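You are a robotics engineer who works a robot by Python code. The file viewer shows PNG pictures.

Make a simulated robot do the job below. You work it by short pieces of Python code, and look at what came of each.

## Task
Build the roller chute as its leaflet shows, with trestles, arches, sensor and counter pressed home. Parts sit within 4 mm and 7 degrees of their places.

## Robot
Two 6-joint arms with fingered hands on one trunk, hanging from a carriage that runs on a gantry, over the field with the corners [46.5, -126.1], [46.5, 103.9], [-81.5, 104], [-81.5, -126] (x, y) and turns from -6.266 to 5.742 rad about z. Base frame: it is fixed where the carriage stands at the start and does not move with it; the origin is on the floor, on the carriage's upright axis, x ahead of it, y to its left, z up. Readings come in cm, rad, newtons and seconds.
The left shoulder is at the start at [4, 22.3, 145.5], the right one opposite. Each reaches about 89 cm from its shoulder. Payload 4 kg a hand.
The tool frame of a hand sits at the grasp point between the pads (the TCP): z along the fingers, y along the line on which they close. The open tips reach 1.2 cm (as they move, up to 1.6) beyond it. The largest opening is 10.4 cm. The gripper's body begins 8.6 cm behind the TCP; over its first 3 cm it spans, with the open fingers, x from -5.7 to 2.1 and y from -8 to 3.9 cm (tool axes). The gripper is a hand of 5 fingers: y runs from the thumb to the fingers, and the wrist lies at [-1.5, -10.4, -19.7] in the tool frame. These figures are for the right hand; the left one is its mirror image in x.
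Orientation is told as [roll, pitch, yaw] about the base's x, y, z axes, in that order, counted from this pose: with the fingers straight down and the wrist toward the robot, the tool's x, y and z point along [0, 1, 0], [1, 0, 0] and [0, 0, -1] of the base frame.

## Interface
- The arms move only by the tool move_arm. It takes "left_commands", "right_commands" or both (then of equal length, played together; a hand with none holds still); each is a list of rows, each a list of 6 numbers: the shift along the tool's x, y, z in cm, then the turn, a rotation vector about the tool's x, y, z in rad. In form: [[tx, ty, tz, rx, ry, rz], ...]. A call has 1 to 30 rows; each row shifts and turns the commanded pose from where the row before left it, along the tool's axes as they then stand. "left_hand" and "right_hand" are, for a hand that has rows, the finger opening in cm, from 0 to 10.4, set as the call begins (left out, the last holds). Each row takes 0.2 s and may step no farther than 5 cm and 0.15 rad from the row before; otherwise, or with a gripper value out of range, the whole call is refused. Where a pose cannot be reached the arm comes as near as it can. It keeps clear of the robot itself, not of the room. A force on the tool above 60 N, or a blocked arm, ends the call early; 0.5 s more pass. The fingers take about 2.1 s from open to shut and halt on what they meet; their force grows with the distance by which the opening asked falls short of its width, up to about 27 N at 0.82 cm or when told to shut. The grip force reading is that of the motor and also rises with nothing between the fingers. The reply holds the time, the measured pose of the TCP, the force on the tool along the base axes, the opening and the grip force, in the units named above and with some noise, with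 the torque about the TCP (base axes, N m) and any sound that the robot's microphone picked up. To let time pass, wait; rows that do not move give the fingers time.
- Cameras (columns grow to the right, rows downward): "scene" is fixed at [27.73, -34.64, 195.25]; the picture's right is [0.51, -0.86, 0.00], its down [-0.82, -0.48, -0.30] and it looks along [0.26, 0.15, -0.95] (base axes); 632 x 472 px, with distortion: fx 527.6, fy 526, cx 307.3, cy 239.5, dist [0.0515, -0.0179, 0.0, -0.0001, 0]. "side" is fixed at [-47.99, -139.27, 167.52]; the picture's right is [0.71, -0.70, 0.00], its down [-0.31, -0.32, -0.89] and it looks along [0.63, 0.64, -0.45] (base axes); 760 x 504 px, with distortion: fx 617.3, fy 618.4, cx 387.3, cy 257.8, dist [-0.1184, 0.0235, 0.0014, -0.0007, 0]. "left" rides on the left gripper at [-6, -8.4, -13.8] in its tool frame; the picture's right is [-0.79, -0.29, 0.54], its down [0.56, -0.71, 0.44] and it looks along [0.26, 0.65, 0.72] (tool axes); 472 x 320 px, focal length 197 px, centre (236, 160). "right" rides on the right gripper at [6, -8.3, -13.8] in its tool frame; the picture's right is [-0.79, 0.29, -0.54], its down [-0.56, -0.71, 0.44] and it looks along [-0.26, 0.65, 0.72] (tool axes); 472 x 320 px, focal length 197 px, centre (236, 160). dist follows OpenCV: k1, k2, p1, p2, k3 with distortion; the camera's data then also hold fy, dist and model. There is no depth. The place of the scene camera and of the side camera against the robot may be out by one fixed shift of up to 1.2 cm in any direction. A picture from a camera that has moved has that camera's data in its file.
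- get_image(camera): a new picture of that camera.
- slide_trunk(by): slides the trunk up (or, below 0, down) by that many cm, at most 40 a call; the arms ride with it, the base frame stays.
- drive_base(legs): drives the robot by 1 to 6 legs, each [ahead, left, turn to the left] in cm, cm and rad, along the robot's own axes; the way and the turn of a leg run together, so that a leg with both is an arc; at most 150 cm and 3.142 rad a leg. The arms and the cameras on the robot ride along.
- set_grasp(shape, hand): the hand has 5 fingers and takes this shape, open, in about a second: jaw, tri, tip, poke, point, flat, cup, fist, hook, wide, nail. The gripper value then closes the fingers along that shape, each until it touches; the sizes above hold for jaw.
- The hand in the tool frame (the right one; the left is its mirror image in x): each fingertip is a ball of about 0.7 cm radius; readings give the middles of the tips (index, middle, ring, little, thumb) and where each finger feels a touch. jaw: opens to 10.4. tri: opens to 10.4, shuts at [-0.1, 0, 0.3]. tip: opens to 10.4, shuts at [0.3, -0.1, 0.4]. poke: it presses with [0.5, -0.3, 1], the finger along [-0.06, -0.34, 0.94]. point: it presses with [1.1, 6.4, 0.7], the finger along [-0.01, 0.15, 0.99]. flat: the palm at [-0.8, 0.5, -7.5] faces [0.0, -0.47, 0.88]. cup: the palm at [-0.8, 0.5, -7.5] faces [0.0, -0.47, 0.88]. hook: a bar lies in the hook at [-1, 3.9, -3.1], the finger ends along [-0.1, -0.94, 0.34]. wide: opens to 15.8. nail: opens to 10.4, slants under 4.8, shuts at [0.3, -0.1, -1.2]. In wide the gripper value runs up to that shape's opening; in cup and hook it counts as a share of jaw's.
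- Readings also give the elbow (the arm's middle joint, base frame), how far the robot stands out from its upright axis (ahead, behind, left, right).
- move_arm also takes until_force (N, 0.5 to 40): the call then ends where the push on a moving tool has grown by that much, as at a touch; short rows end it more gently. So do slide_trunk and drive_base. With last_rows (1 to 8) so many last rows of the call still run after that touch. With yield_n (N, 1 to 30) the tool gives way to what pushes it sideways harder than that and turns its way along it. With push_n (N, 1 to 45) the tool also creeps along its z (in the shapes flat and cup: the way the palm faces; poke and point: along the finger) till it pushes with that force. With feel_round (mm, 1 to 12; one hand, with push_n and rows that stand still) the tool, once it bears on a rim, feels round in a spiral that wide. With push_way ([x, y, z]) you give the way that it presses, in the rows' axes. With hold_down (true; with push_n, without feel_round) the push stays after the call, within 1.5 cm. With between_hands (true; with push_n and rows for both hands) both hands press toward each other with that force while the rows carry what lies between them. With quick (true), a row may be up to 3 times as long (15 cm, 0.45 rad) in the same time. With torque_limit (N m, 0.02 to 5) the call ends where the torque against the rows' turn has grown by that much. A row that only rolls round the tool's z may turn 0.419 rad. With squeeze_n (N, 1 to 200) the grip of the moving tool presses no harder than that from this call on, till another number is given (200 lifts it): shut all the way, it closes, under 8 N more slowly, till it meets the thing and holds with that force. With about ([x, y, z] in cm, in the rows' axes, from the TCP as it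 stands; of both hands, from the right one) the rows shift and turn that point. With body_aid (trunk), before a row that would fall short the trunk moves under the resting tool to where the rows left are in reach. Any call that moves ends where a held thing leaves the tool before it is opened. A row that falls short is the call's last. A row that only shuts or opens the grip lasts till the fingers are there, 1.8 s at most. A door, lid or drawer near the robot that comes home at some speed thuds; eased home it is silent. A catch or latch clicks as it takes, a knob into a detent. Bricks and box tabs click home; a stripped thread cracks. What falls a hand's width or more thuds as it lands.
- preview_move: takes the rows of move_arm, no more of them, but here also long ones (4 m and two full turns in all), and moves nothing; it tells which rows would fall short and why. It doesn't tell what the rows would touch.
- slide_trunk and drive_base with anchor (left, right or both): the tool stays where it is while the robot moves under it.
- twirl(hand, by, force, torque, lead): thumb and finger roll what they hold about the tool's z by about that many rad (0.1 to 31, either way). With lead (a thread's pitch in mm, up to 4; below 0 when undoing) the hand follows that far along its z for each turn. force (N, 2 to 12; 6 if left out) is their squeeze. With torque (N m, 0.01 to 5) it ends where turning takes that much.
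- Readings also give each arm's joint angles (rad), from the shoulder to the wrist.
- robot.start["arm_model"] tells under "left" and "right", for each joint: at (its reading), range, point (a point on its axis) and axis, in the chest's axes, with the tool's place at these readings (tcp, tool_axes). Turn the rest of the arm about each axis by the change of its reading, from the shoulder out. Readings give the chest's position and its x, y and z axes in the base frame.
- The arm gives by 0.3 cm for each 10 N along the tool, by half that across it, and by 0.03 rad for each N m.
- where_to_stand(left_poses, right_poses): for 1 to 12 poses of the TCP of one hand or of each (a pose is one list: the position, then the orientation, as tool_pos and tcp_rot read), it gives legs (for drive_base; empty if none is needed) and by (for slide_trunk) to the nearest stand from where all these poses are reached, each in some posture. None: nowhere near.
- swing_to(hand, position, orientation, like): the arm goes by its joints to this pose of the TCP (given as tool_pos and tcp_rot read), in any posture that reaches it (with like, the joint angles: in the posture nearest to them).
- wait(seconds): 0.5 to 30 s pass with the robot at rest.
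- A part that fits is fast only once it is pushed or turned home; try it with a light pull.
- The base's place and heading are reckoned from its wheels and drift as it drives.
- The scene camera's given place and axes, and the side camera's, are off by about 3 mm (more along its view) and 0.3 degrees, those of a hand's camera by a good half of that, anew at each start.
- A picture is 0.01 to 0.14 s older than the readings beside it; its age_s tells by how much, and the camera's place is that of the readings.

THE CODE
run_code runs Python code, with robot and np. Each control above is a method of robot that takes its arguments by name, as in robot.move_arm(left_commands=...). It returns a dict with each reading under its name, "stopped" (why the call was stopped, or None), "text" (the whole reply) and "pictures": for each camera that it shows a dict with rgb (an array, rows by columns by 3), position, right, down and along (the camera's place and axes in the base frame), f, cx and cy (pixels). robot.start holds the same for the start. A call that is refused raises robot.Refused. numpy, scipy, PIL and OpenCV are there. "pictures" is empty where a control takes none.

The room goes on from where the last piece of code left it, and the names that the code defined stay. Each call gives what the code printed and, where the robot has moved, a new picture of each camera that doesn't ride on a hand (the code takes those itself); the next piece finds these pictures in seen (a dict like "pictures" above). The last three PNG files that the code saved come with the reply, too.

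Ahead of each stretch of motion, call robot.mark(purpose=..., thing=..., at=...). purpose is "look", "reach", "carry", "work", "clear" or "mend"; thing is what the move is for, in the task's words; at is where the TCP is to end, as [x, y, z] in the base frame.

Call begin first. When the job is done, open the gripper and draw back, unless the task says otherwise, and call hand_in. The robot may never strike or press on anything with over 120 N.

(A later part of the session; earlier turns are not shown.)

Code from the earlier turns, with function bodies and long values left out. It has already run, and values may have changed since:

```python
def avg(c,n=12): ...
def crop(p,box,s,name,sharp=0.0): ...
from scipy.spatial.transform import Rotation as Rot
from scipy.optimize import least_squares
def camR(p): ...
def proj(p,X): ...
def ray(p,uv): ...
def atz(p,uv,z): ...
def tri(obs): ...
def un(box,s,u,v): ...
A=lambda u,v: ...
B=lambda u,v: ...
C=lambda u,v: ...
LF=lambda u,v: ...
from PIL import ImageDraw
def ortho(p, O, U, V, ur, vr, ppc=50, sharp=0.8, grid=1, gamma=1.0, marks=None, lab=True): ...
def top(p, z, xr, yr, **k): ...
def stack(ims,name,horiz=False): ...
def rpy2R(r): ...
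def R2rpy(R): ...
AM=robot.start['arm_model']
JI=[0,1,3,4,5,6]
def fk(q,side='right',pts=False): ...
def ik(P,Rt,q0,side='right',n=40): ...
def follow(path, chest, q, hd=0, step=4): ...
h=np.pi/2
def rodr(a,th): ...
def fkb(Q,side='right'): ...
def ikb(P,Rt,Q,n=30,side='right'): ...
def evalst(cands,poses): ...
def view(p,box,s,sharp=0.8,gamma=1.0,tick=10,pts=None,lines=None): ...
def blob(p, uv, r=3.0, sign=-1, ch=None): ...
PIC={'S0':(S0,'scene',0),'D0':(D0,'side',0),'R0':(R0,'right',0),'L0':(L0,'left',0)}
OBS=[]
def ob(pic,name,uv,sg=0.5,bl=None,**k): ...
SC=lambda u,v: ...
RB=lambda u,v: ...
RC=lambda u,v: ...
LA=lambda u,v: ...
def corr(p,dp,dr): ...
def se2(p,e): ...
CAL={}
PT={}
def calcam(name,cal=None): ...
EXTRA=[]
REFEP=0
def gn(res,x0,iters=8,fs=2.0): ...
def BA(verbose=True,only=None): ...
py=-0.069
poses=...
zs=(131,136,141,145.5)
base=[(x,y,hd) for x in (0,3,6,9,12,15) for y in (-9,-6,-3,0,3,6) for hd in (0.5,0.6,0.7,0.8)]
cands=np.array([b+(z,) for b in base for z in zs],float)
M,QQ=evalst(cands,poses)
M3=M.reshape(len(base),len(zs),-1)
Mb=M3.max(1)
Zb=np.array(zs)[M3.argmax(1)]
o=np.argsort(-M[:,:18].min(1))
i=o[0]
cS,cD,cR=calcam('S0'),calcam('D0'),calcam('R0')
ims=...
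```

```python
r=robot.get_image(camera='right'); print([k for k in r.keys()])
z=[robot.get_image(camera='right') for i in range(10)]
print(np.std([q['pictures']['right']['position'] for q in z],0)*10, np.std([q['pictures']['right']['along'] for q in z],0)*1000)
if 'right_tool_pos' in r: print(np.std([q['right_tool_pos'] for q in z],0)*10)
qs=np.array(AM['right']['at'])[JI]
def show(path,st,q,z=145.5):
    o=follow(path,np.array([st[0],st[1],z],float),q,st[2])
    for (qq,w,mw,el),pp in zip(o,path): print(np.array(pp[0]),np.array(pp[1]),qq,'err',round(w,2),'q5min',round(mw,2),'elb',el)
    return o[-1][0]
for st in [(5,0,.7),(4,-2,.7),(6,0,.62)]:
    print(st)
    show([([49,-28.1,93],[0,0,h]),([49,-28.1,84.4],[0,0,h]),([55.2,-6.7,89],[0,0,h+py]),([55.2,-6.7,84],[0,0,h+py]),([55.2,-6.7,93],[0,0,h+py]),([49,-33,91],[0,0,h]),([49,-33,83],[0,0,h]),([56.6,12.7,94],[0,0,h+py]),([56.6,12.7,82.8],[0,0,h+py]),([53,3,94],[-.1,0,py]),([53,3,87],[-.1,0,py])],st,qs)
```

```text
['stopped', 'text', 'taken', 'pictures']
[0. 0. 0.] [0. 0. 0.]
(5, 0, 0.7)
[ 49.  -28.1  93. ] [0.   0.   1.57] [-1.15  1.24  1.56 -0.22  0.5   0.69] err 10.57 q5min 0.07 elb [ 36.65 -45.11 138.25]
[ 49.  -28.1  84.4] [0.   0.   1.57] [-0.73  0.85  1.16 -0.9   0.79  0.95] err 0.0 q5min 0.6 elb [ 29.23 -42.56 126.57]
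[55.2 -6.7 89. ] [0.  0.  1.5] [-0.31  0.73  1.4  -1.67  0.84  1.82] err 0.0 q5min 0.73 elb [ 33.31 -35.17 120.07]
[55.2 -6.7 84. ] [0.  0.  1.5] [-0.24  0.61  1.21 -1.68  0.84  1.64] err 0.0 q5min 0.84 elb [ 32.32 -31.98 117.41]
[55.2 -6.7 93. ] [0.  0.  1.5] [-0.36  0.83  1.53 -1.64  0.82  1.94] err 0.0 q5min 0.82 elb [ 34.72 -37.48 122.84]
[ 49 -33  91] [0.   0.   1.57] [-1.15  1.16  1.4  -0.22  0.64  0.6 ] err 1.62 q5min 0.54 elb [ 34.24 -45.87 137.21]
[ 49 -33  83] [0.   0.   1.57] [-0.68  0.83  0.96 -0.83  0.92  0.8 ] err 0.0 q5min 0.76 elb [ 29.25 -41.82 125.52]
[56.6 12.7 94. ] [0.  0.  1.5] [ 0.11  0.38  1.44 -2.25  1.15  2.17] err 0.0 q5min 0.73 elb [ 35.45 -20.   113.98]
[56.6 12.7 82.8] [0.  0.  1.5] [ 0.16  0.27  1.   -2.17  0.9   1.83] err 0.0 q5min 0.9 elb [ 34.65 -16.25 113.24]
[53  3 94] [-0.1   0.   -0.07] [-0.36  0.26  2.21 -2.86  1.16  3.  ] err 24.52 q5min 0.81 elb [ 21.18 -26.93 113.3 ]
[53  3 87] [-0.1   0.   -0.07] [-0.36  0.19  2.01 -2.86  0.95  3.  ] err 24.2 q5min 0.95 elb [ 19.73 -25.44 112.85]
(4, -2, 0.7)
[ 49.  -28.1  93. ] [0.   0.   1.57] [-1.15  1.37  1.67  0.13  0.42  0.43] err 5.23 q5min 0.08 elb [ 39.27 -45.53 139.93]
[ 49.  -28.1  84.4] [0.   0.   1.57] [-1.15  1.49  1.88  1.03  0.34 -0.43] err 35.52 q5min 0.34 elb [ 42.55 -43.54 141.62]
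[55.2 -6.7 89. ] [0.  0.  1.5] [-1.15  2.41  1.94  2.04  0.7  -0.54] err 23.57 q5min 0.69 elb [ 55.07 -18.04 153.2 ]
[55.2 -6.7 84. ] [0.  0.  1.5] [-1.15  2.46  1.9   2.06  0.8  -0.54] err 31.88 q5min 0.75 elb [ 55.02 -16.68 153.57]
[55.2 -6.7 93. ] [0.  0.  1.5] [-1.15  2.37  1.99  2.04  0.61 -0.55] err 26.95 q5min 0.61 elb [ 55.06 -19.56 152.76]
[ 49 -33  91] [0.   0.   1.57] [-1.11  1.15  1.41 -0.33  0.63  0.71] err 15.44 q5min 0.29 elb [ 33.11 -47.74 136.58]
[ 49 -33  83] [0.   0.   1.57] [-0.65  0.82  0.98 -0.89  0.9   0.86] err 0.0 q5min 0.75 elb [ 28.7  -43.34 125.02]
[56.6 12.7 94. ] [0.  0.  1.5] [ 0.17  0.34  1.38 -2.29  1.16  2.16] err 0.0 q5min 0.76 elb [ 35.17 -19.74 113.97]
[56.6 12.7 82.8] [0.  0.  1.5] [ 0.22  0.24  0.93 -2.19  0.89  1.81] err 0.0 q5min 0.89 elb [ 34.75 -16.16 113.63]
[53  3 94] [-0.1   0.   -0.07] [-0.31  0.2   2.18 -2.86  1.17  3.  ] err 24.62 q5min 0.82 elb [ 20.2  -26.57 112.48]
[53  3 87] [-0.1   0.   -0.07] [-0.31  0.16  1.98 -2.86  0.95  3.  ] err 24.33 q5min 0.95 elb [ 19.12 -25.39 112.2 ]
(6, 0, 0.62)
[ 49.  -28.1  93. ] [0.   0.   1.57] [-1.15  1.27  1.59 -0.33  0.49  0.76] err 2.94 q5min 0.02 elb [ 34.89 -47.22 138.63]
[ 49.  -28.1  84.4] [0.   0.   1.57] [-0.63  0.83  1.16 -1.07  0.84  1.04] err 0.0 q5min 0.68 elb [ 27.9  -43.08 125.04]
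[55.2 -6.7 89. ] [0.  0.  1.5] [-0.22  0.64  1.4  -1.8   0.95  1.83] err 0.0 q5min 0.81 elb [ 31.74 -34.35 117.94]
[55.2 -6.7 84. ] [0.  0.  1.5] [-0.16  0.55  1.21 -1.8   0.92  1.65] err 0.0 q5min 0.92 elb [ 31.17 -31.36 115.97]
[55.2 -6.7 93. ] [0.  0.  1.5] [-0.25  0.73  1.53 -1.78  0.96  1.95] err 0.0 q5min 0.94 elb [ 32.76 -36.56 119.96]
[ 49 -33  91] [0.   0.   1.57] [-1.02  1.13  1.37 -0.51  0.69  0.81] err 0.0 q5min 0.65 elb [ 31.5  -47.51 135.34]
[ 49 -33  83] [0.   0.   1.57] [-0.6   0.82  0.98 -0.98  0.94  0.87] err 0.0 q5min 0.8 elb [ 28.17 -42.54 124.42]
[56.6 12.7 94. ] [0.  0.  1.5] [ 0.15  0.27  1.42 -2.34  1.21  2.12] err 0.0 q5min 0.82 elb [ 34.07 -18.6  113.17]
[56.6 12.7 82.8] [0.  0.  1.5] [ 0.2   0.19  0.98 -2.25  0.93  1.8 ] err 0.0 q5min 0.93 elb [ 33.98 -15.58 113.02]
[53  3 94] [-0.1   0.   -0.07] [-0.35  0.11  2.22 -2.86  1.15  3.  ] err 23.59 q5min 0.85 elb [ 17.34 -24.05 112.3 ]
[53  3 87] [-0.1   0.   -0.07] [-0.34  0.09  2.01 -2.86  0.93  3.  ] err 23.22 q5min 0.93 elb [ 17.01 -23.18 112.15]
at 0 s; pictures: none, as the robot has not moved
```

```python
for st in [(4,0,.48),(2,-3,.45),(0,0,.42)]:
    print(st)
    show([([49,-28.1,93],[0,0,h]),([49,-28.1,84.4],[0,0,h]),([55.2,-6.7,89],[0,0,h+py]),([55.2,-6.7,84],[0,0,h+py]),([55.2,-6.7,93],[0,0,h+py]),([49,-33,91],[0,0,h]),([49,-33,83],[0,0,h]),([56.6,12.7,94],[0,0,h+py]),([56.6,12.7,82.8],[0,0,h+py]),([56.6,12.7,94],[0,0,h+py]),([74,-40.5,92],[0,0,0]),([74,-40.5,82.6],[0,0,0])],st,qs)
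```

```text
(4, 0, 0.48)
[ 49.  -28.1  93. ] [0.   0.   1.57] [-1.15  1.78  1.75  0.59  0.42  0.13] err 13.36 q5min 0.01 elb [ 40.18 -44.29 145.59]
[ 49.  -28.1  84.4] [0.   0.   1.57] [-1.15  1.87  1.84  1.12  0.45 -0.37] err 34.68 q5min 0.39 elb [ 42.4  -42.19 146.9 ]
[55.2 -6.7 89. ] [0.  0.  1.5] [-1.15  2.57  1.86  1.95  0.71 -0.38] err 31.92 q5min 0.5 elb [ 50.98 -21.81 154.47]
[55.2 -6.7 84. ] [0.  0.  1.5] [-1.15  2.57  1.81  1.98  0.78 -0.42] err 32.92 q5min 0.75 elb [ 50.98 -21.81 154.47]
[55.2 -6.7 93. ] [0.  0.  1.5] [-1.15  2.57  1.9   1.93  0.64 -0.36] err 28.3 q5min 0.64 elb [ 50.98 -21.81 154.47]
[ 49 -33  91] [0.   0.   1.57] [-1.15  1.82  1.65  0.79  0.55 -0.05] err 18.19 q5min 0.43 elb [ 41.32 -43.27 146.25]
[ 49 -33  83] [0.   0.   1.57] [-1.15  1.99  1.66  1.24  0.7  -0.42] err 26.0 q5min 0.59 elb [ 44.73 -39.43 148.38]
[56.6 12.7 94. ] [0.  0.  1.5] [-1.15  2.57  1.86  2.28  0.88 -0.16] err 32.46 q5min 0.61 elb [ 50.98 -21.81 154.47]
[56.6 12.7 82.8] [0.  0.  1.5] [-1.15  2.57  1.78  2.31  1.02 -0.26] err 45.81 q5min 0.93 elb [ 50.98 -21.81 154.47]
[56.6 12.7 94. ] [0.  0.  1.5] [-1.15  2.57  1.86  2.28  0.88 -0.16] err 41.16 q5min 0.88 elb [ 50.98 -21.81 154.47]
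[ 74.  -40.5  92. ] [0 0 0] [-1.15  2.26  1.29  2.39  0.46  0.39] err 29.55 q5min 0.46 elb [ 48.91 -31.77 151.61]
[ 74.  -40.5  82.6] [0 0 0] [-1.15  2.25  1.27  2.42  0.62  0.42] err 38.38 q5min 0.52 elb [ 48.85 -31.91 151.56]
(2, -3, 0.45)
[ 49.  -28.1  93. ] [0.   0.   1.57] [-0.4   0.98  1.78  1.54 -0.97 -1.22] err 0.0 q5min 0.41 elb [ 23.39 -49.12 126.62]
[ 49.  -28.1  84.4] [0.   0.   1.57] [-0.23  0.7   1.47  1.39 -1.1  -1.45] err 0.0 q5min 1.04 elb [ 22.27 -42.58 119.16]
[55.2 -6.7 89. ] [0.  0.  1.5] [ 0.13  0.23  1.52  0.8  -1.34 -1.11] err 0.0 q5min 1.14 elb [ 25.14 -25.16 112.6 ]
[55.2 -6.7 84. ] [0.  0.  1.5] [ 0.16  0.2   1.32  0.8  -1.23 -1.23] err 0.0 q5min 1.23 elb [ 25.88 -23.77 112.7 ]
[55.2 -6.7 93. ] [0.  0.  1.5] [ 0.11  0.25  1.66  0.8  -1.42 -1.02] err 0.0 q5min 1.3 elb [ 25.15 -26.12 112.73]
[ 49 -33  91] [0.   0.   1.57] [-0.42  1.02  1.63  1.7  -0.96 -1.42] err 0.0 q5min 0.96 elb [ 23.85 -49.72 127.75]
[ 49 -33  83] [0.   0.   1.57] [-0.21  0.75  1.31  1.52 -1.1  -1.62] err 0.0 q5min 1.03 elb [ 23.45 -43.49 120.28]
[56.6 12.7 94. ] [0.  0.  1.5] [ 0.42 -0.18  1.28  0.38 -1.35 -1.02] err 0.0 q5min 1.11 elb [ 27.47  -8.66 115.75]
[56.6 12.7 82.8] [0.  0.  1.5] [ 0.54 -0.14  0.74  0.51 -0.97 -1.23] err 0.0 q5min 0.97 elb [ 31.39  -8.42 117.79]
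[56.6 12.7 94. ] [0.  0.  1.5] [ 0.42 -0.18  1.28  0.38 -1.35 -1.02] err 0.0 q5min 1.12 elb [ 27.47  -8.66 115.75]
[ 74.  -40.5  92. ] [0 0 0] [ 0.25  0.67  0.99  0.59 -0.71  0.13] err 0.0 q5min 0.71 elb [ 33.18 -36.58 120.17]
[ 74.  -40.5  82.6] [0 0 0] [ 0.45  0.54  0.51  0.63 -0.44 -0.13] err 1.8 q5min 0.44 elb [ 36.91 -30.56 120.17]
(0, 0, 0.42)
[ 49.  -28.1  93. ] [0.   0.   1.57] [-0.29  0.95  1.65  1.58 -1.09 -1.32] err 0.0 q5min 0.38 elb [ 21.66 -45.39 125.42]
[ 49.  -28.1  84.4] [0.   0.   1.57] [-0.11  0.7   1.33  1.41 -1.18 -1.55] err 0.0 q5min 1.14 elb [ 21.91 -38.92 119.01]
[55.2 -6.7 89. ] [0.  0.  1.5] [ 0.19  0.27  1.43  0.85 -1.35 -1.17] err 0.0 q5min 1.2 elb [ 24.82 -23.33 113.46]
[55.2 -6.7 84. ] [0.  0.  1.5] [ 0.23  0.24  1.22  0.86 -1.24 -1.3 ] err 0.0 q5min 1.24 elb [ 25.78 -21.74 113.65]
[55.2 -6.7 93. ] [0.  0.  1.5] [ 0.17  0.3   1.57  0.86 -1.43 -1.07] err 0.0 q5min 1.31 elb [ 24.71 -24.45 113.6 ]
[ 49 -33  91] [0.   0.   1.57] [-0.27  0.97  1.48  1.68 -1.11 -1.51] err 0.0 q5min 1.11 elb [ 22.16 -45.61 125.95]
[ 49 -33  83] [0.   0.   1.57] [-0.06  0.74  1.13  1.5  -1.21 -1.73] err 0.0 q5min 1.15 elb [ 23.52 -39.24 119.87]
[56.6 12.7 94. ] [0.  0.  1.5] [ 0.45 -0.13  1.24  0.44 -1.37 -1.06] err 0.0 q5min 1.2 elb [ 27.05  -7.43 116.15]
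[56.6 12.7 82.8] [0.  0.  1.5] [ 0.61 -0.1   0.63  0.58 -0.97 -1.31] err 0.0 q5min 0.97 elb [ 31.52  -6.71 119.1 ]
[56.6 12.7 94. ] [0.  0.  1.5] [ 0.45 -0.13  1.24  0.44 -1.37 -1.06] err 0.0 q5min 1.13 elb [ 27.05  -7.43 116.15]
[ 74.  -40.5  92. ] [0 0 0] [ 0.49  0.65  0.67  0.68 -0.67 -0.14] err 0.0 q5min 0.67 elb [ 35.37 -31.45 122.7 ]
[ 74.  -40.5  82.6] [0 0 0] [ 0.64  0.54  0.24  0.78 -0.37 -0.4 ] err 5.28 q5min 0.37 elb [ 38.34 -26.7  123.7 ]
at 0 s; pictures: none, as the robot has not moved
```

```python
ST=dict(robot.start); CMD={}
def meas(s='right',r=None):
    r=ST if r is None else r
    return np.array(r[s+'_tool_pos'],float),rpy2R(r[s+'_tcp_rot'])
def rep(r,s='right',extra=False):
    ST.update({k:v for k,v in r.items() if k!='pictures'})
    print('t',r.get('t'),'stop',r['stopped'],'pos',r[s+'_tool_pos'],'rot',r[s+'_tcp_rot'],'F',r[s+'_contact_force'],'T',r[s+'_torque'],'w',r[s+'_width'],'g',r[s+'_finger_force'],'q',np.array(r[s+'_joint angles'])[JI])
    known=set(robot.start.keys())
    for k in r:
        if k not in known and not k.startswith('left' if s=='right' else 'right'): print('   ',k,r[k])
    if extra: print(r['text'])
def sync(s='right'): CMD[s]=meas(s)
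def asR(o): 
    o=np.array(o,float)
    return o if o.shape==(3,3) else rpy2R([0,0,float(o)] if o.ndim==0 else o)
def plan(wps,start,v=3.6,w=0.12,blend=3.0,acc=1.2,vend=None):
    # wps: (pos, orientation); rounded corners, eased start and end; returns poses per row
    P=[np.array(start[0],float)]+[np.array(p,float) for p,o in wps]; Rs=[start[1]]+[asR(o) for p,o in wps]
    k=v/w; X=[np.r_[p,k*Rot.from_matrix(R@Rs[0].T).as_rotvec()] for p,R in zip(P,Rs)]
    nr=lambda d:max(np.linalg.norm(d[:3]),np.linalg.norm(d[3:]))
    pts=[X[0]]
    for i in range(1,len(X)-1):
        a,b,c=X[i-1],X[i],X[i+1]; la,lc=nr(a-b),nr(c-b)
        if la<1e-6 or lc<1e-6: continue
        bl=blend[i-1] if np.ndim(blend) else blend
        ra=min(bl,la*.5); rc=min(bl,lc*.5); u=b+(a-b)*ra/la; t=b+(c-b)*rc/lc
        for s in np.linspace(0,1,12): pts.append((1-s)**2*u+2*s*(1-s)*b+s*s*t)
    pts.append(X[-1]); pts=np.array(pts); L=np.r_[0,np.cumsum([nr(d) for d in np.diff(pts,axis=0)])]; T=L[-1]
    if T<1e-6: return [(P[-1],Rs[-1])]
    e=acc if vend is None else vend
    for n in range(1,200):
        i=np.arange(n); st=np.minimum(np.minimum(v,acc*(i+1)),e+acc*(n-1-i))
        if st.sum()>=T: break
    ss=np.cumsum(st)/st.sum()*T
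    Y=np.array([np.interp(ss,L,pts[:,j]) for j in range(6)]).T
    return [(y[:3],Rot.from_rotvec(y[3:]/k).as_matrix()@Rs[0]) for y in Y]
def torows(poses,start):
    p,R=start; rows=[]
    for p2,R2 in poses:
        rows.append([float(x) for x in np.r_[R.T@(p2-p),Rot.from_matrix(R.T@R2).as_rotvec()]]); p,R=p2,R2
    return rows
def chk(poses,s='right',st=None,q=None):
    if st is None: c=np.array(ST['chest position'],float); hd=ST['robot x, y, heading'][2]
    else: c=np.array([st[0],st[1],st[3] if len(st)>3 else ST['chest position'][2]]); hd=st[2]
    Rh=Rot.from_euler('z',-hd).as_matrix(); q=np.array(ST[s+'_joint angles'])[JI] if q is None else q; Q=[];E=[]
    for p,R in poses:
        q,e=ik(Rh@(p-c),Rh@R,q,s); Q.append(q);E.append(e)
    Q=np.array(Q); return Q,max(E)
def go(wps,hand=None,s='right',dry=False,hold=0,v=3.6,w=0.12,blend=3.0,acc=1.2,vend=None,quiet=False,**k):
    poses=plan(wps,CMD[s],v,w,blend,acc,vend); rows=torows(poses,CMD[s])+[[0.]*6]*hold
    Q,e=chk(poses,s)
    if dry or e>0.5:
        print('rows',len(rows),'ikerr',round(e,2),'qmin',Q.min(0),'qmax',Q.max(0),'maxstep',np.abs(np.diff(Q,axis=0)).max() if len(Q)>1 else 0)
        print(robot.preview_move(**{s+'_commands':rows[:30]})['text'])
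        if not dry: raise RuntimeError('ik')
        return
    for i in range(0,len(rows),30):
        kw=dict(k); kw[s+'_commands']=rows[i:i+30]
        if hand is not None and i==0: kw[s+'_hand']=float(hand)
        r=robot.move_arm(**kw); rep(r,s)
        if r['stopped']: break
    if r['stopped'] or any(x in k for x in('push_n','yield_n')): sync(s)
    else:
        CMD[s]=poses[-1]; p,R=meas(s)
        if not quiet: print('   err mm',(p-CMD[s][0])*10,'mrad',Rot.from_matrix(R@CMD[s][1].T).as_rotvec()*1000)
    return r
sync('right'); sync('left')
robot.mark(purpose='reach',thing='blue trestle',at=[49,-28.1,84.4])
r=robot.set_grasp(shape='tri',hand='right'); rep(r); print(r['right_fingertips'])
r=robot.drive_base(legs=[[2,-1,0.44]]); rep(r,extra=True); sync('right'); sync('left')
R1=avg('right',8); S1=avg('scene',8); D1=avg('side',8)
view(R1,(0,0,472,320),3).save('a.png')
```

```text
t 0.9 stop None pos [31.86, -38.63, 102.81] rot [0.002, 0.001, 0.001] F [-0.4, 0.9, 0.1] T [0.0, 0.04, -0.04] w 10.35 g 0.1 q [-0.84  1.09  2.29  0.11 -0.76  1.  ]
[[1.06, 5.84, 0.32], [-0.97, 5.85, 0.37], [-2.57, -0.77, -4.94], [-4.19, -1.1, -5.46], [0.04, -5.93, 0.2]]
t 2.7 stop None pos [47.55, -22.0, 102.83] rot [0.001, -0.001, 0.439] F [-0.3, -0.4, 0.1] T [-0.01, -0.02, -0.02] w 10.35 g 0.0 q [-0.84  1.09  2.29  0.11 -0.76  1.  ]
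t: 2.7
left_tool_pos: [37.69, 63.02, 102.67]
left_tcp_rot: [0.0, -0.001, 0.44]
left_contact_force: [-0.7, -0.2, -0.3]
left_torque: [0.05, 0.02, -0.03]
left_width: 10.39
left_finger_force: 0.1
left_shape: jaw
left_fingertips: [[-1.09, 5.84, 0.36], [1.01, 5.92, 0.35], [3.13, 5.9, -0.08], [5.49, 5.53, -1.82], [-0.02, -5.89, 0.19]]
left_joint angles: [0.377, 0.387, 0.0, 1.459, 0.401, -1.199, -0.044]
left_elbow: [4.2, 38.94, 117.03]
right_tool_pos: [47.55, -22.0, 102.83]
right_tcp_rot: [0.001, -0.001, 0.439]
right_contact_force: [-0.3, -0.4, 0.1]
right_torque: [-0.01, -0.02, -0.02]
right_width: 10.35
right_finger_force: 0.0
right_shape: tri
right_fingertips: [[1.06, 5.84, 0.32], [-0.97, 5.85, 0.37], [-2.58, -0.7, -5.55], [-4.22, -1.05, -6.16], [-0.03, -6.0, 0.26]]
right_joint angles: [-0.84, 1.087, 0.0, 2.286, 0.11, -0.759, 1.005]
right_elbow: [19.31, -50.93, 132.55]
trunk travel left (down, up): [-78.8, 1.2]
robot x, y, heading: [2.27, -0.87, 0.437]
stands out: [66.8, 13.3, 48.8, 60.9]
chest position: [2.2, -0.71, 145.59]
chest axes: [[0.9055, 0.4244, 0.0], [-0.4244, 0.9055, 0.0001], [0.0, -0.0001, 1.0]]
at 3 s; pictures: scene, side, a.png
```

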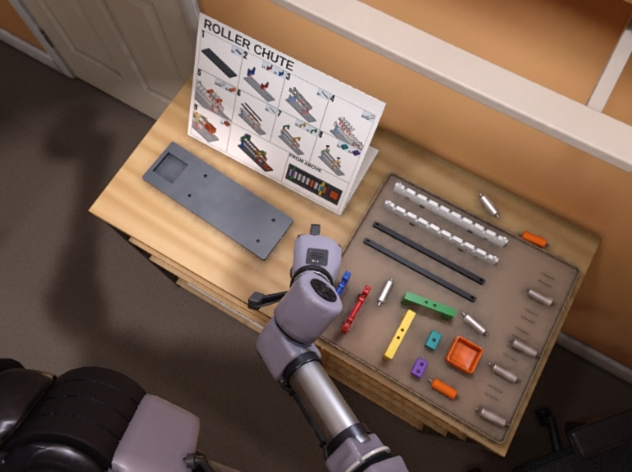

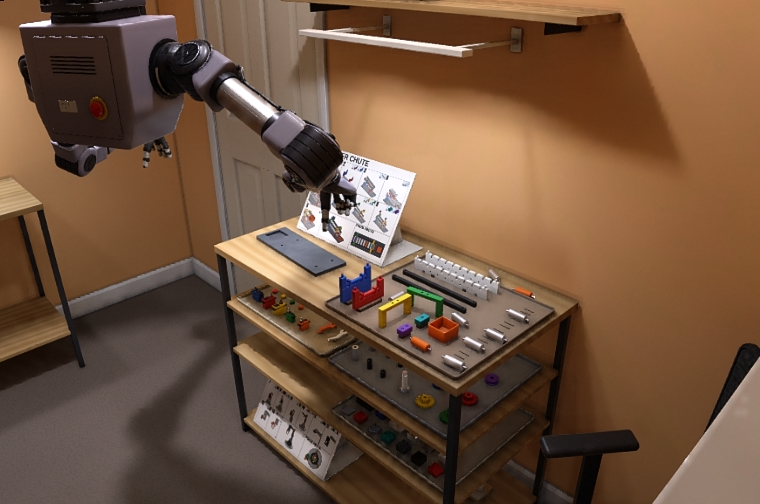

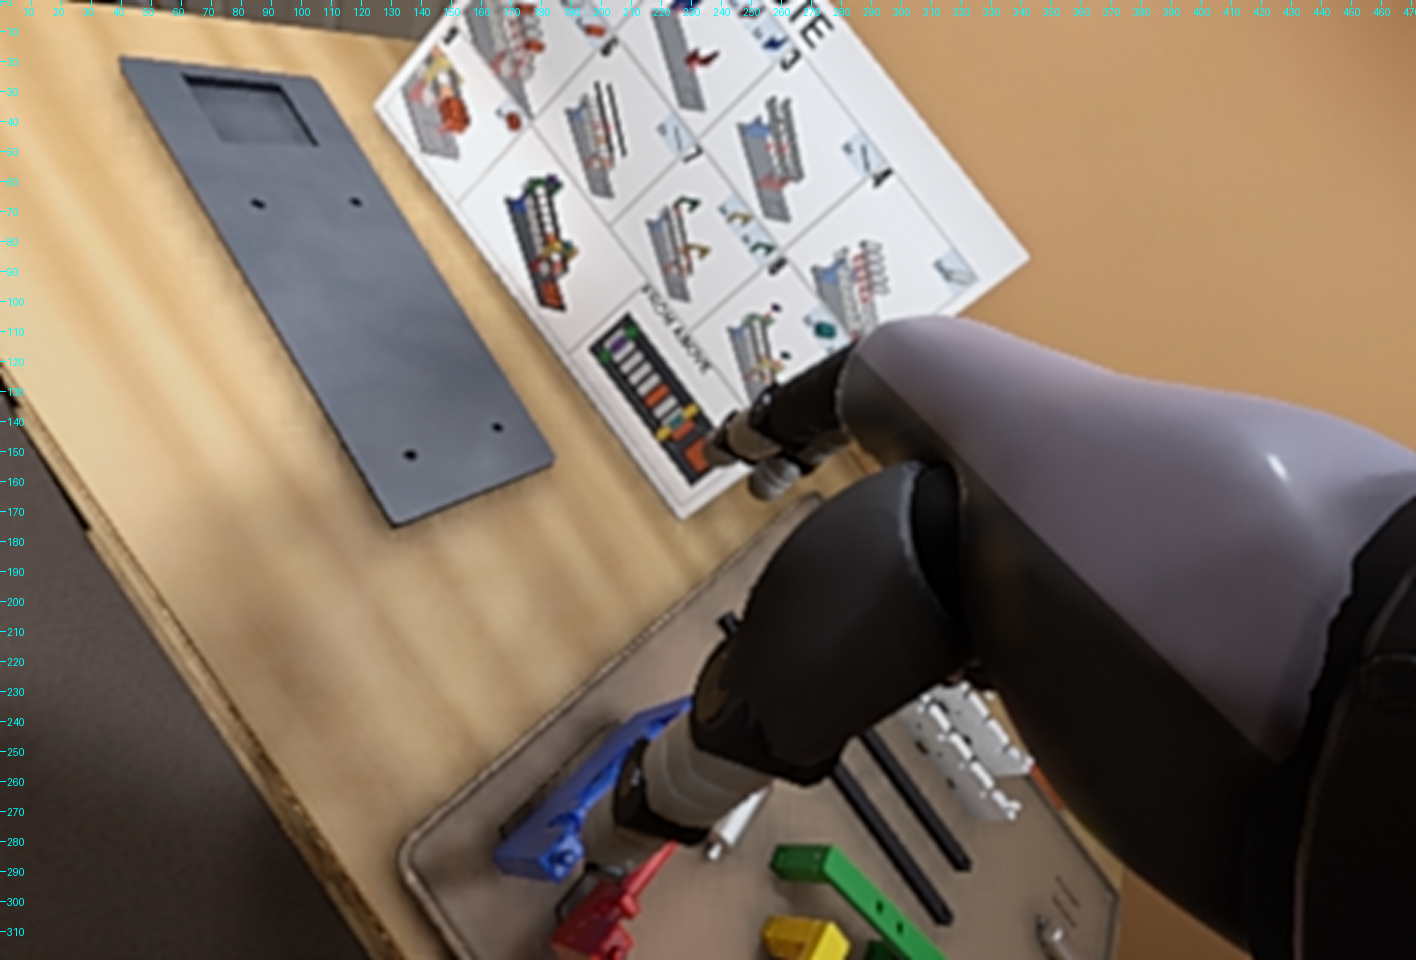

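```python
PIC['R1']=(R1,'right',1)
V3=lambda u,v: un((0,0),3,u,v)
for n,uv in [('hRn',V3(258,204)),('hRf',V3(356,202)),('hBn',V3(410,455)),('hBf',V3(497,427)),('g1',V3(879,906)),('g2',V3(899,927))]: ob('R1',n,uv,0.15,2.8)
for n,uv in [('lTR',V3(1031,257)),('lBR',V3(683,519)),('lBL',V3(374,103)),('plFR',V3(555,460)),('plNR',V3(394,526)),('fa1',V3(629,312)),('fa4',V3(588,348)),('fa3',V3(694,487)),('bin9',V3(513,121))]: ob('R1',n,uv,0.4)
for i,o in enumerate(OBS):
    if o[3]<=0.3: OBS[i]=(o[0],o[1],o[2],{'S0':0.1,'D0':0.15}.get(o[0],0.15))
BA()
cS,cD,cR=calcam('S0'),calcam('D0'),calcam('R1')
view(R1,(150,220,350,320),7,gamma=.8).save('a.png')
view(D1,(280,150,400,250),9,gamma=.7).save('b.png')
```

```text
shift [-0.1312, 0.0907, -0.357] sd [0.3564, 0.3276, 0.3512]
scene [-0.0227, -0.0284, 0.3709, -0.003, 0.0049, -0.0007] sd [0.2237, 0.2331, 0.3225, 0.0028, 0.0027, 0.002]
side [-0.0203, 0.0002, -0.2519, 0.0028, 0.0002, 0.0004] sd [0.2266, 0.231, 0.39, 0.0019, 0.0019, 0.0024]
right [0.0365, -0.0421, -0.0057, -0.0024, 0.0022, -0.0019] sd [0.1334, 0.1351, 0.1781, 0.0022, 0.0025, 0.0018]
left [0.0194, 0.0295, -0.0114, -0.0, -0.0004, -0.0006] sd [0.1427, 0.1342, 0.1846, 0.0037, 0.0038, 0.0028]
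ep1 [-0.0641, -0.0475, 0.0032] sd [0.0905, 0.1034, 0.0017]
bin9 [70.81 12.81 88.19] sd [0.22 0.19 0.21] S0(-0.3,0.1) L0(0.1,0.2) R1(0.2,-0.0)
fa1 [70.07 -4.19 86.65] sd [0.27 0.2  0.28] S0(0.3,-0.1) R0(0.1,-0.2) R1(-0.2,0.1)
fa2 [ 70.54 -17.59  86.4 ] sd [0.26 0.2  0.28] S0(0.0,-0.1) R0(0.1,0.0) D0(-0.2,0.1)
fa3 [ 68.13 -17.79  82.96] sd [0.25 0.18 0.27] S0(-0.0,-0.3) R0(0.3,-0.1) D0(0.2,-0.4) R1(-0.3,0.2)
fa4 [68.03 -4.08 82.79] sd [0.28 0.21 0.32] S0(0.3,-0.0) R0(-0.1,-0.1) R1(-0.1,0.0)
g1 [ 57.58 -44.77  85.99] sd [0.18 0.18 0.19] S0(-0.1,0.0) D0(0.2,-0.0) R1(0.0,0.0)
g2 [ 57.87 -46.55  85.99] sd [0.18 0.18 0.19] S0(-0.0,0.0) D0(0.2,-0.0) R1(0.0,-0.0)
hBf [58.19 -6.83 81.51] sd [0.18 0.15 0.21] S0(0.1,0.0) D0(0.1,0.0) R0(-0.0,-0.1) R1(-0.0,-0.1)
hBn [52.18 -6.44 81.52] sd [0.17 0.15 0.21] S0(0.0,0.0) D0(0.0,-0.1) R0(-0.0,0.0) R1(-0.0,-0.0)
hRf [59.5  12.6  81.52] sd [0.19 0.17 0.21] S0(-0.0,-0.0) D0(-0.1,0.1) R1(0.0,0.0)
hRn [53.52 13.   81.52] sd [0.18 0.17 0.21] S0(-0.0,-0.0) D0(-0.0,-0.0) R1(0.0,0.1)
lBL [66.52 22.58 80.97] sd [0.22 0.19 0.25] S0(-0.4,-0.4) L0(-0.0,-0.6) R1(-0.3,0.3)
lBR [ 67.28 -19.3   80.67] sd [0.24 0.18 0.28] S0(0.4,-0.4) D0(-0.2,-0.1) R0(-0.1,-0.4) R1(-0.2,0.3)
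lTL [ 81.57  22.67 106.79] sd [0.35 0.32 0.37] S0(0.2,-0.1) D0(-0.3,0.0)
lTR [ 82.08 -19.13 106.78] sd [0.25 0.18 0.2 ] S0(0.0,-0.2) D0(-0.3,0.2) R1(0.1,0.1)
lfootR [ 86.14 -19.13  80.55] sd [0.31 0.22 0.32] S0(0.0,-0.1) D0(-0.1,-0.1) R0(0.0,0.2)
p1 [ 44.76 -50.01  82.99] sd [0.18 0.18 0.2 ] S0(0.1,0.0) D0(-0.0,-0.1) R0(-0.2,0.0)
p2 [ 46.36 -49.98  83.05] sd [0.18 0.18 0.2 ] S0(0.0,0.0) D0(-0.0,-0.0) R0(-0.1,-0.1)
pkFL [60.16 23.37 81.56] sd [0.2  0.19 0.23] S0(0.3,0.1) L0(-0.1,0.3) D0(0.3,0.0)
plFL [63.   24.24 81.51] sd [0.21 0.19 0.23] S0(-0.3,-0.1) L0(0.1,0.1) D0(0.5,-0.1)
plFR [ 60.48 -10.71  81.48] sd [0.2  0.17 0.23] S0(-0.3,0.3) R0(-0.1,-0.1) D0(-0.3,-0.2) R1(0.3,0.0)
plNR [ 49.1  -10.05  81.51] sd [0.18 0.16 0.23] S0(0.4,0.7) R0(-0.3,0.1) D0(-0.4,0.2) R1(0.2,-0.2)
te [ 52.07 -49.96  83.03] sd [0.18 0.19 0.2 ] S0(-0.0,-0.0) D0(-0.0,0.1) R0(0.1,-0.0)
y1 [ 48.17 -43.13  85.99] sd [0.17 0.17 0.19] S0(-0.0,-0.0) D0(-0.0,0.0) R0(0.1,0.0)
y2 [ 49.97 -43.13  85.98] sd [0.17 0.17 0.19] S0(-0.0,-0.0) D0(-0.1,0.0) R0(0.1,0.1)
cost 37.7 dof 95
at 3 s; pictures: a.png, b.png
```

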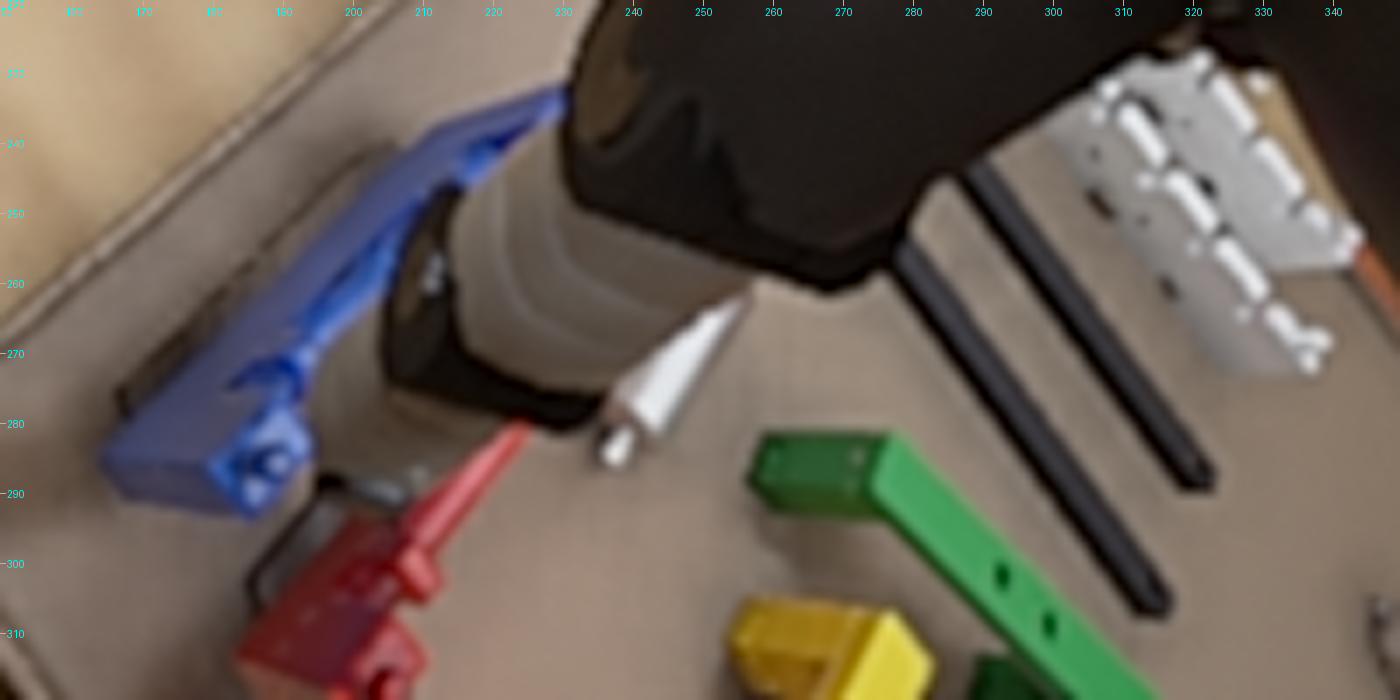

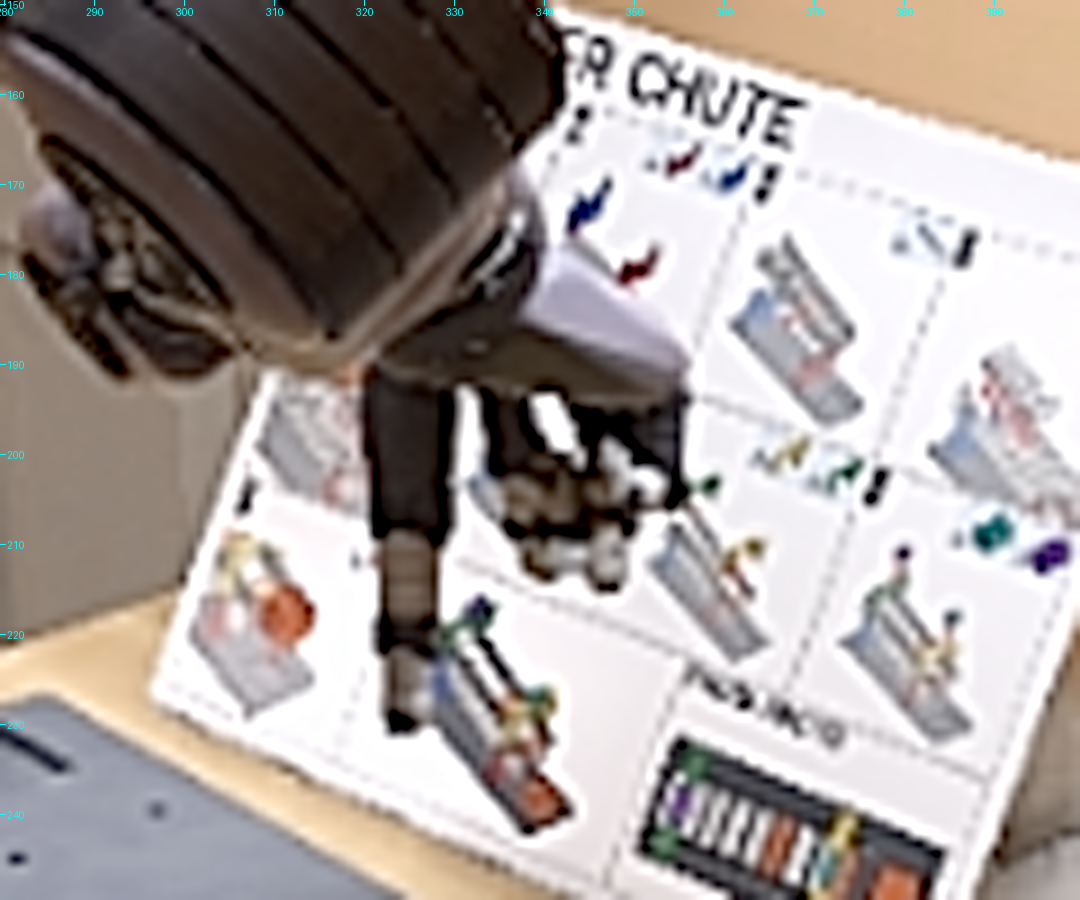

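```python
EP=1; CC=np.array([55,-10,0.])
def epx(ep=None): return CAL.get('ep%d'%(EP if ep is None else ep),np.zeros(3))
def o2w(p,R,ep=None):
    e=epx(ep); Rz=Rot.from_euler('z',e[2]).as_matrix(); return Rz@(np.array(p)-CC)+CC+[e[0],e[1],0],Rz@R
def w2o(p,o):
    e=epx(); Rz=Rot.from_euler('z',-e[2]).as_matrix(); return Rz@(np.array(p,float)-CC-[e[0],e[1],0])+CC,Rz@asR(o)
def wmeas(): return o2w(*meas())
def gow(wps,**k): return go([w2o(p,o) for p,o in wps],**k)
def snap(name,n=6):
    p=avg('right',n); p['tool']=meas(); PIC[name]=(p,'right',EP); return calcam(name)
gow([([48.5,-25,97],1.0),([48.0,-28.05,91.5],h)],dry=True)
gow([([48.5,-25,97],1.0),([48.0,-28.05,91.5],h)],hand=3.0)
print(ST['right_fingertips'])
c=snap('R2'); D2=avg('side',8)
view(c,(0,0,472,320),3).save('a.png'); view(D2,(310,220,410,320),9,gamma=.7).save('b.png')
```

```text
rows 12 ikerr 0.0 qmin [-0.86  0.97  1.73  0.15 -0.96 -1.3 ] qmax [-0.42  1.15  2.27  1.58 -0.44  0.92] maxstep 0.32948824865857074
every row is in reach
right fingertips at the last pose, as now bent (base frame): [[46.8, -22.3, 91.1], [48.9, -22.2, 91.0], [50.5, -28.8, 96.9], [52.1, -29.1, 97.6], [47.9, -34.1, 91.2]]
t 5.6 stop None pos [47.84, -28.09, 91.51] rot [0.002, -0.001, 1.566] F [0.4, -0.4, -0.2] T [-0.04, 0.0, 0.0] w 3.12 g 0.0 q [-0.43  0.98  1.73  1.59 -0.96 -1.31]
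    right joints allow a turn about the tool's z of [3.491, -1.222]
   err mm [-1.66 -1.1   0.1 ] mrad [ 1.01  2.   -1.56]
[[0.69, 2.19, 0.38], [-0.97, 2.15, 0.38], [-2.59, -0.7, -5.67], [-4.19, -1.01, -6.09], [-0.02, -2.36, 0.3]]
at 6 s; pictures: scene, side, a.png, b.png
```

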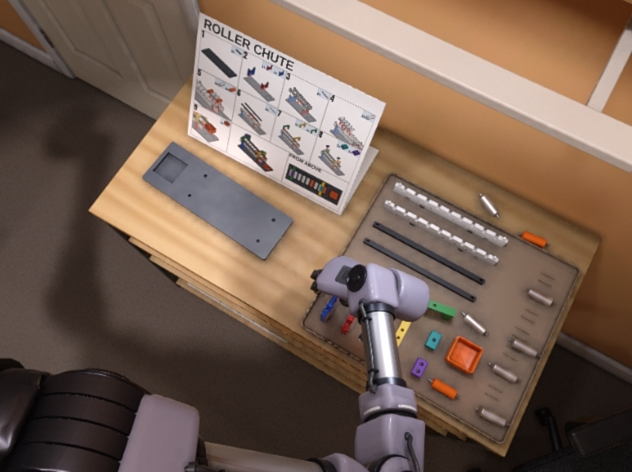

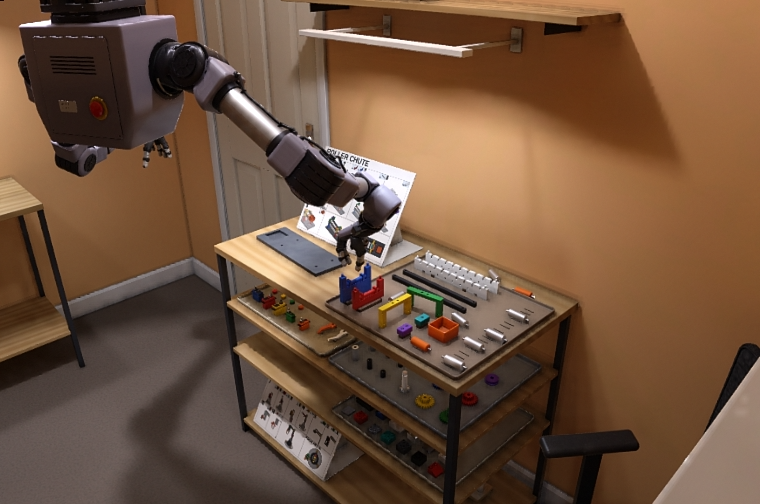

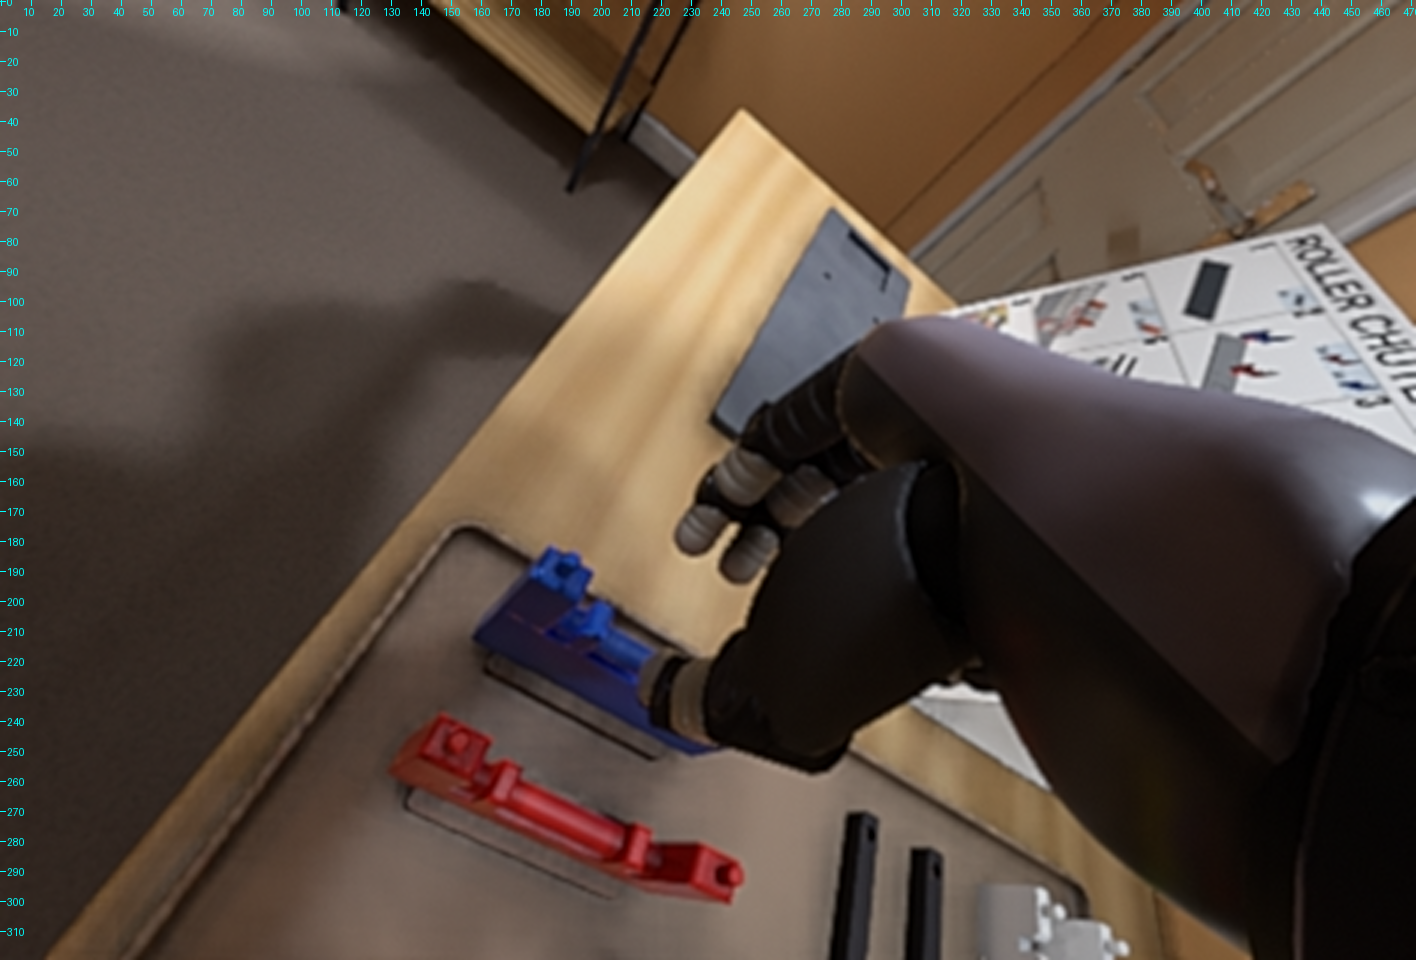

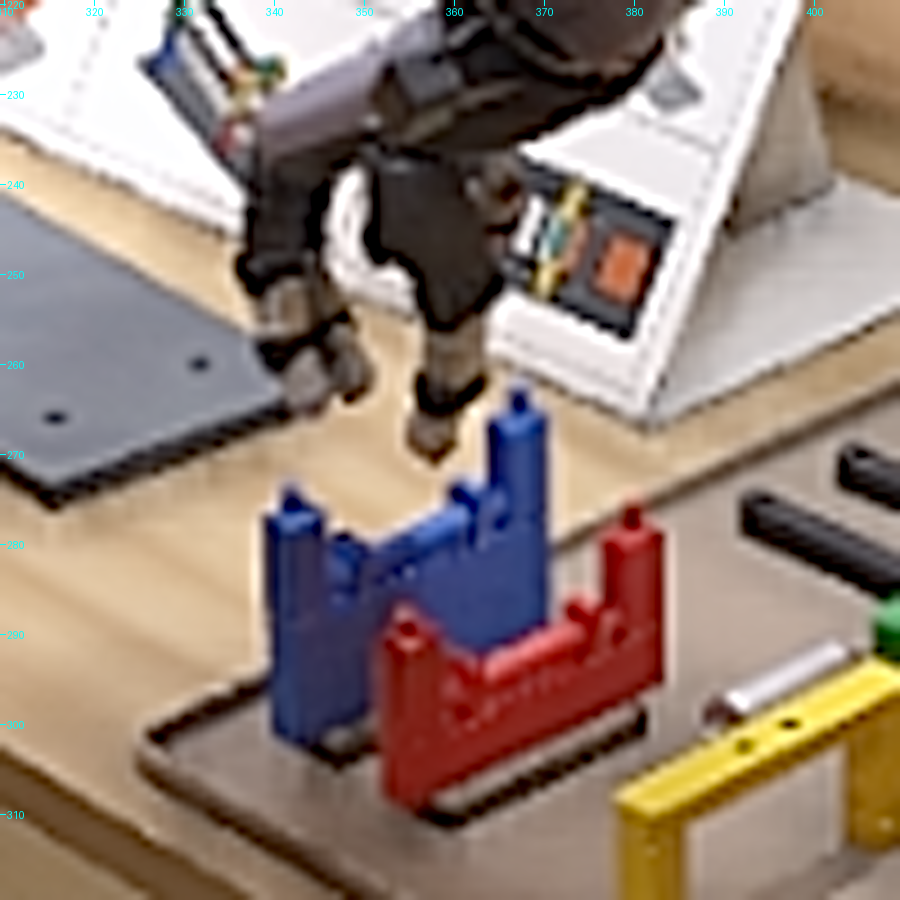

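```python
def boxedges(lo,hi):
    E=[]
    for ax in range(3):
        o=[i for i in range(3) if i!=ax]
        for a in (0,1):
            for b in (0,1):
                p=np.zeros(3);p[o[0]]=(lo,hi)[a][o[0]];p[o[1]]=(lo,hi)[b][o[1]];q=p.copy();p[ax]=lo[ax];q[ax]=hi[ax];E.append((p,q))
    return E
def hidden(X,eye,boxes,eps=0.02):
    d=eye-X; d=d/np.linalg.norm(d,axis=1)[:,None]; H=np.zeros(len(X),bool); d=np.where(np.abs(d)<1e-9,1e-9,d)
    for lo,hi in boxes:
        t1=(np.array(lo)+eps-X)/d; t2=(np.array(hi)-eps-X)/d
        tn=np.minimum(t1,t2).max(1); tf=np.maximum(t1,t2).min(1); H|=(tf>np.maximum(tn,0))
    return H
def overlay(c,box,s,objs,pts=None,**k):
    # objs: (boxes, position, R)
    im=view(c,box,s,pts=pts,**k); d=ImageDraw.Draw(im)
    for boxes,p,R in objs:
        eye=R.T@(np.array(c['position'])-p)
        for lo,hi in boxes:
            for a,b in boxedges(lo,hi):
                X=a+np.linspace(0,1,max(3,int(np.linalg.norm(b-a)*7)))[:,None]*(b-a); X=X[~hidden(X,eye,boxes)]
                if len(X)==0: continue
                for u,v in proj(c,X@R.T+p):
                    x,y=(u-box[0]+.5)*s-.5,(v-box[1]+.5)*s-.5; d.rectangle([x-.5,y-.5,x+.5,y+.5],fill=(0,255,0))
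    return im
def Rz(a): return Rot.from_euler('z',a).as_matrix()
def trestle(H,W=5.35,T=0.6,pi=3.75,hp=2.05,f0=2.2,f1=2.6,hf=3.8):
    # origin: middle of the underside; H: height of the posts' tops
    b=[([-W,-T,0],[W,T,H-3.3]),([-W,-T,H-3.3],[-pi,T,H]),([pi,-T,H-3.3],[W,T,H]),([-f1,-T,H-3.3],[-f0,T,H-1.6]),([f0,-T,H-3.3],[f1,T,H-1.6])]
    for x in(-4.55,4.55): b.append(([x-.2,-.2,H],[x+.2,.2,H+.8]))
    return b
TB=(trestle(7.4),np.array([49.0,-28.0,81.6]),Rz(-0.012)); TR=(trestle(5.45),np.array([49.0,-32.95,81.6]),Rz(-0.005))
overlay(c,(120,170,260,310),10,[TB,TR],gamma=.7).save('a.png')
view(c,(120,170,260,310),10,gamma=.7).save('b.png')
```

```text
at 6 s; pictures: a.png, b.png
```

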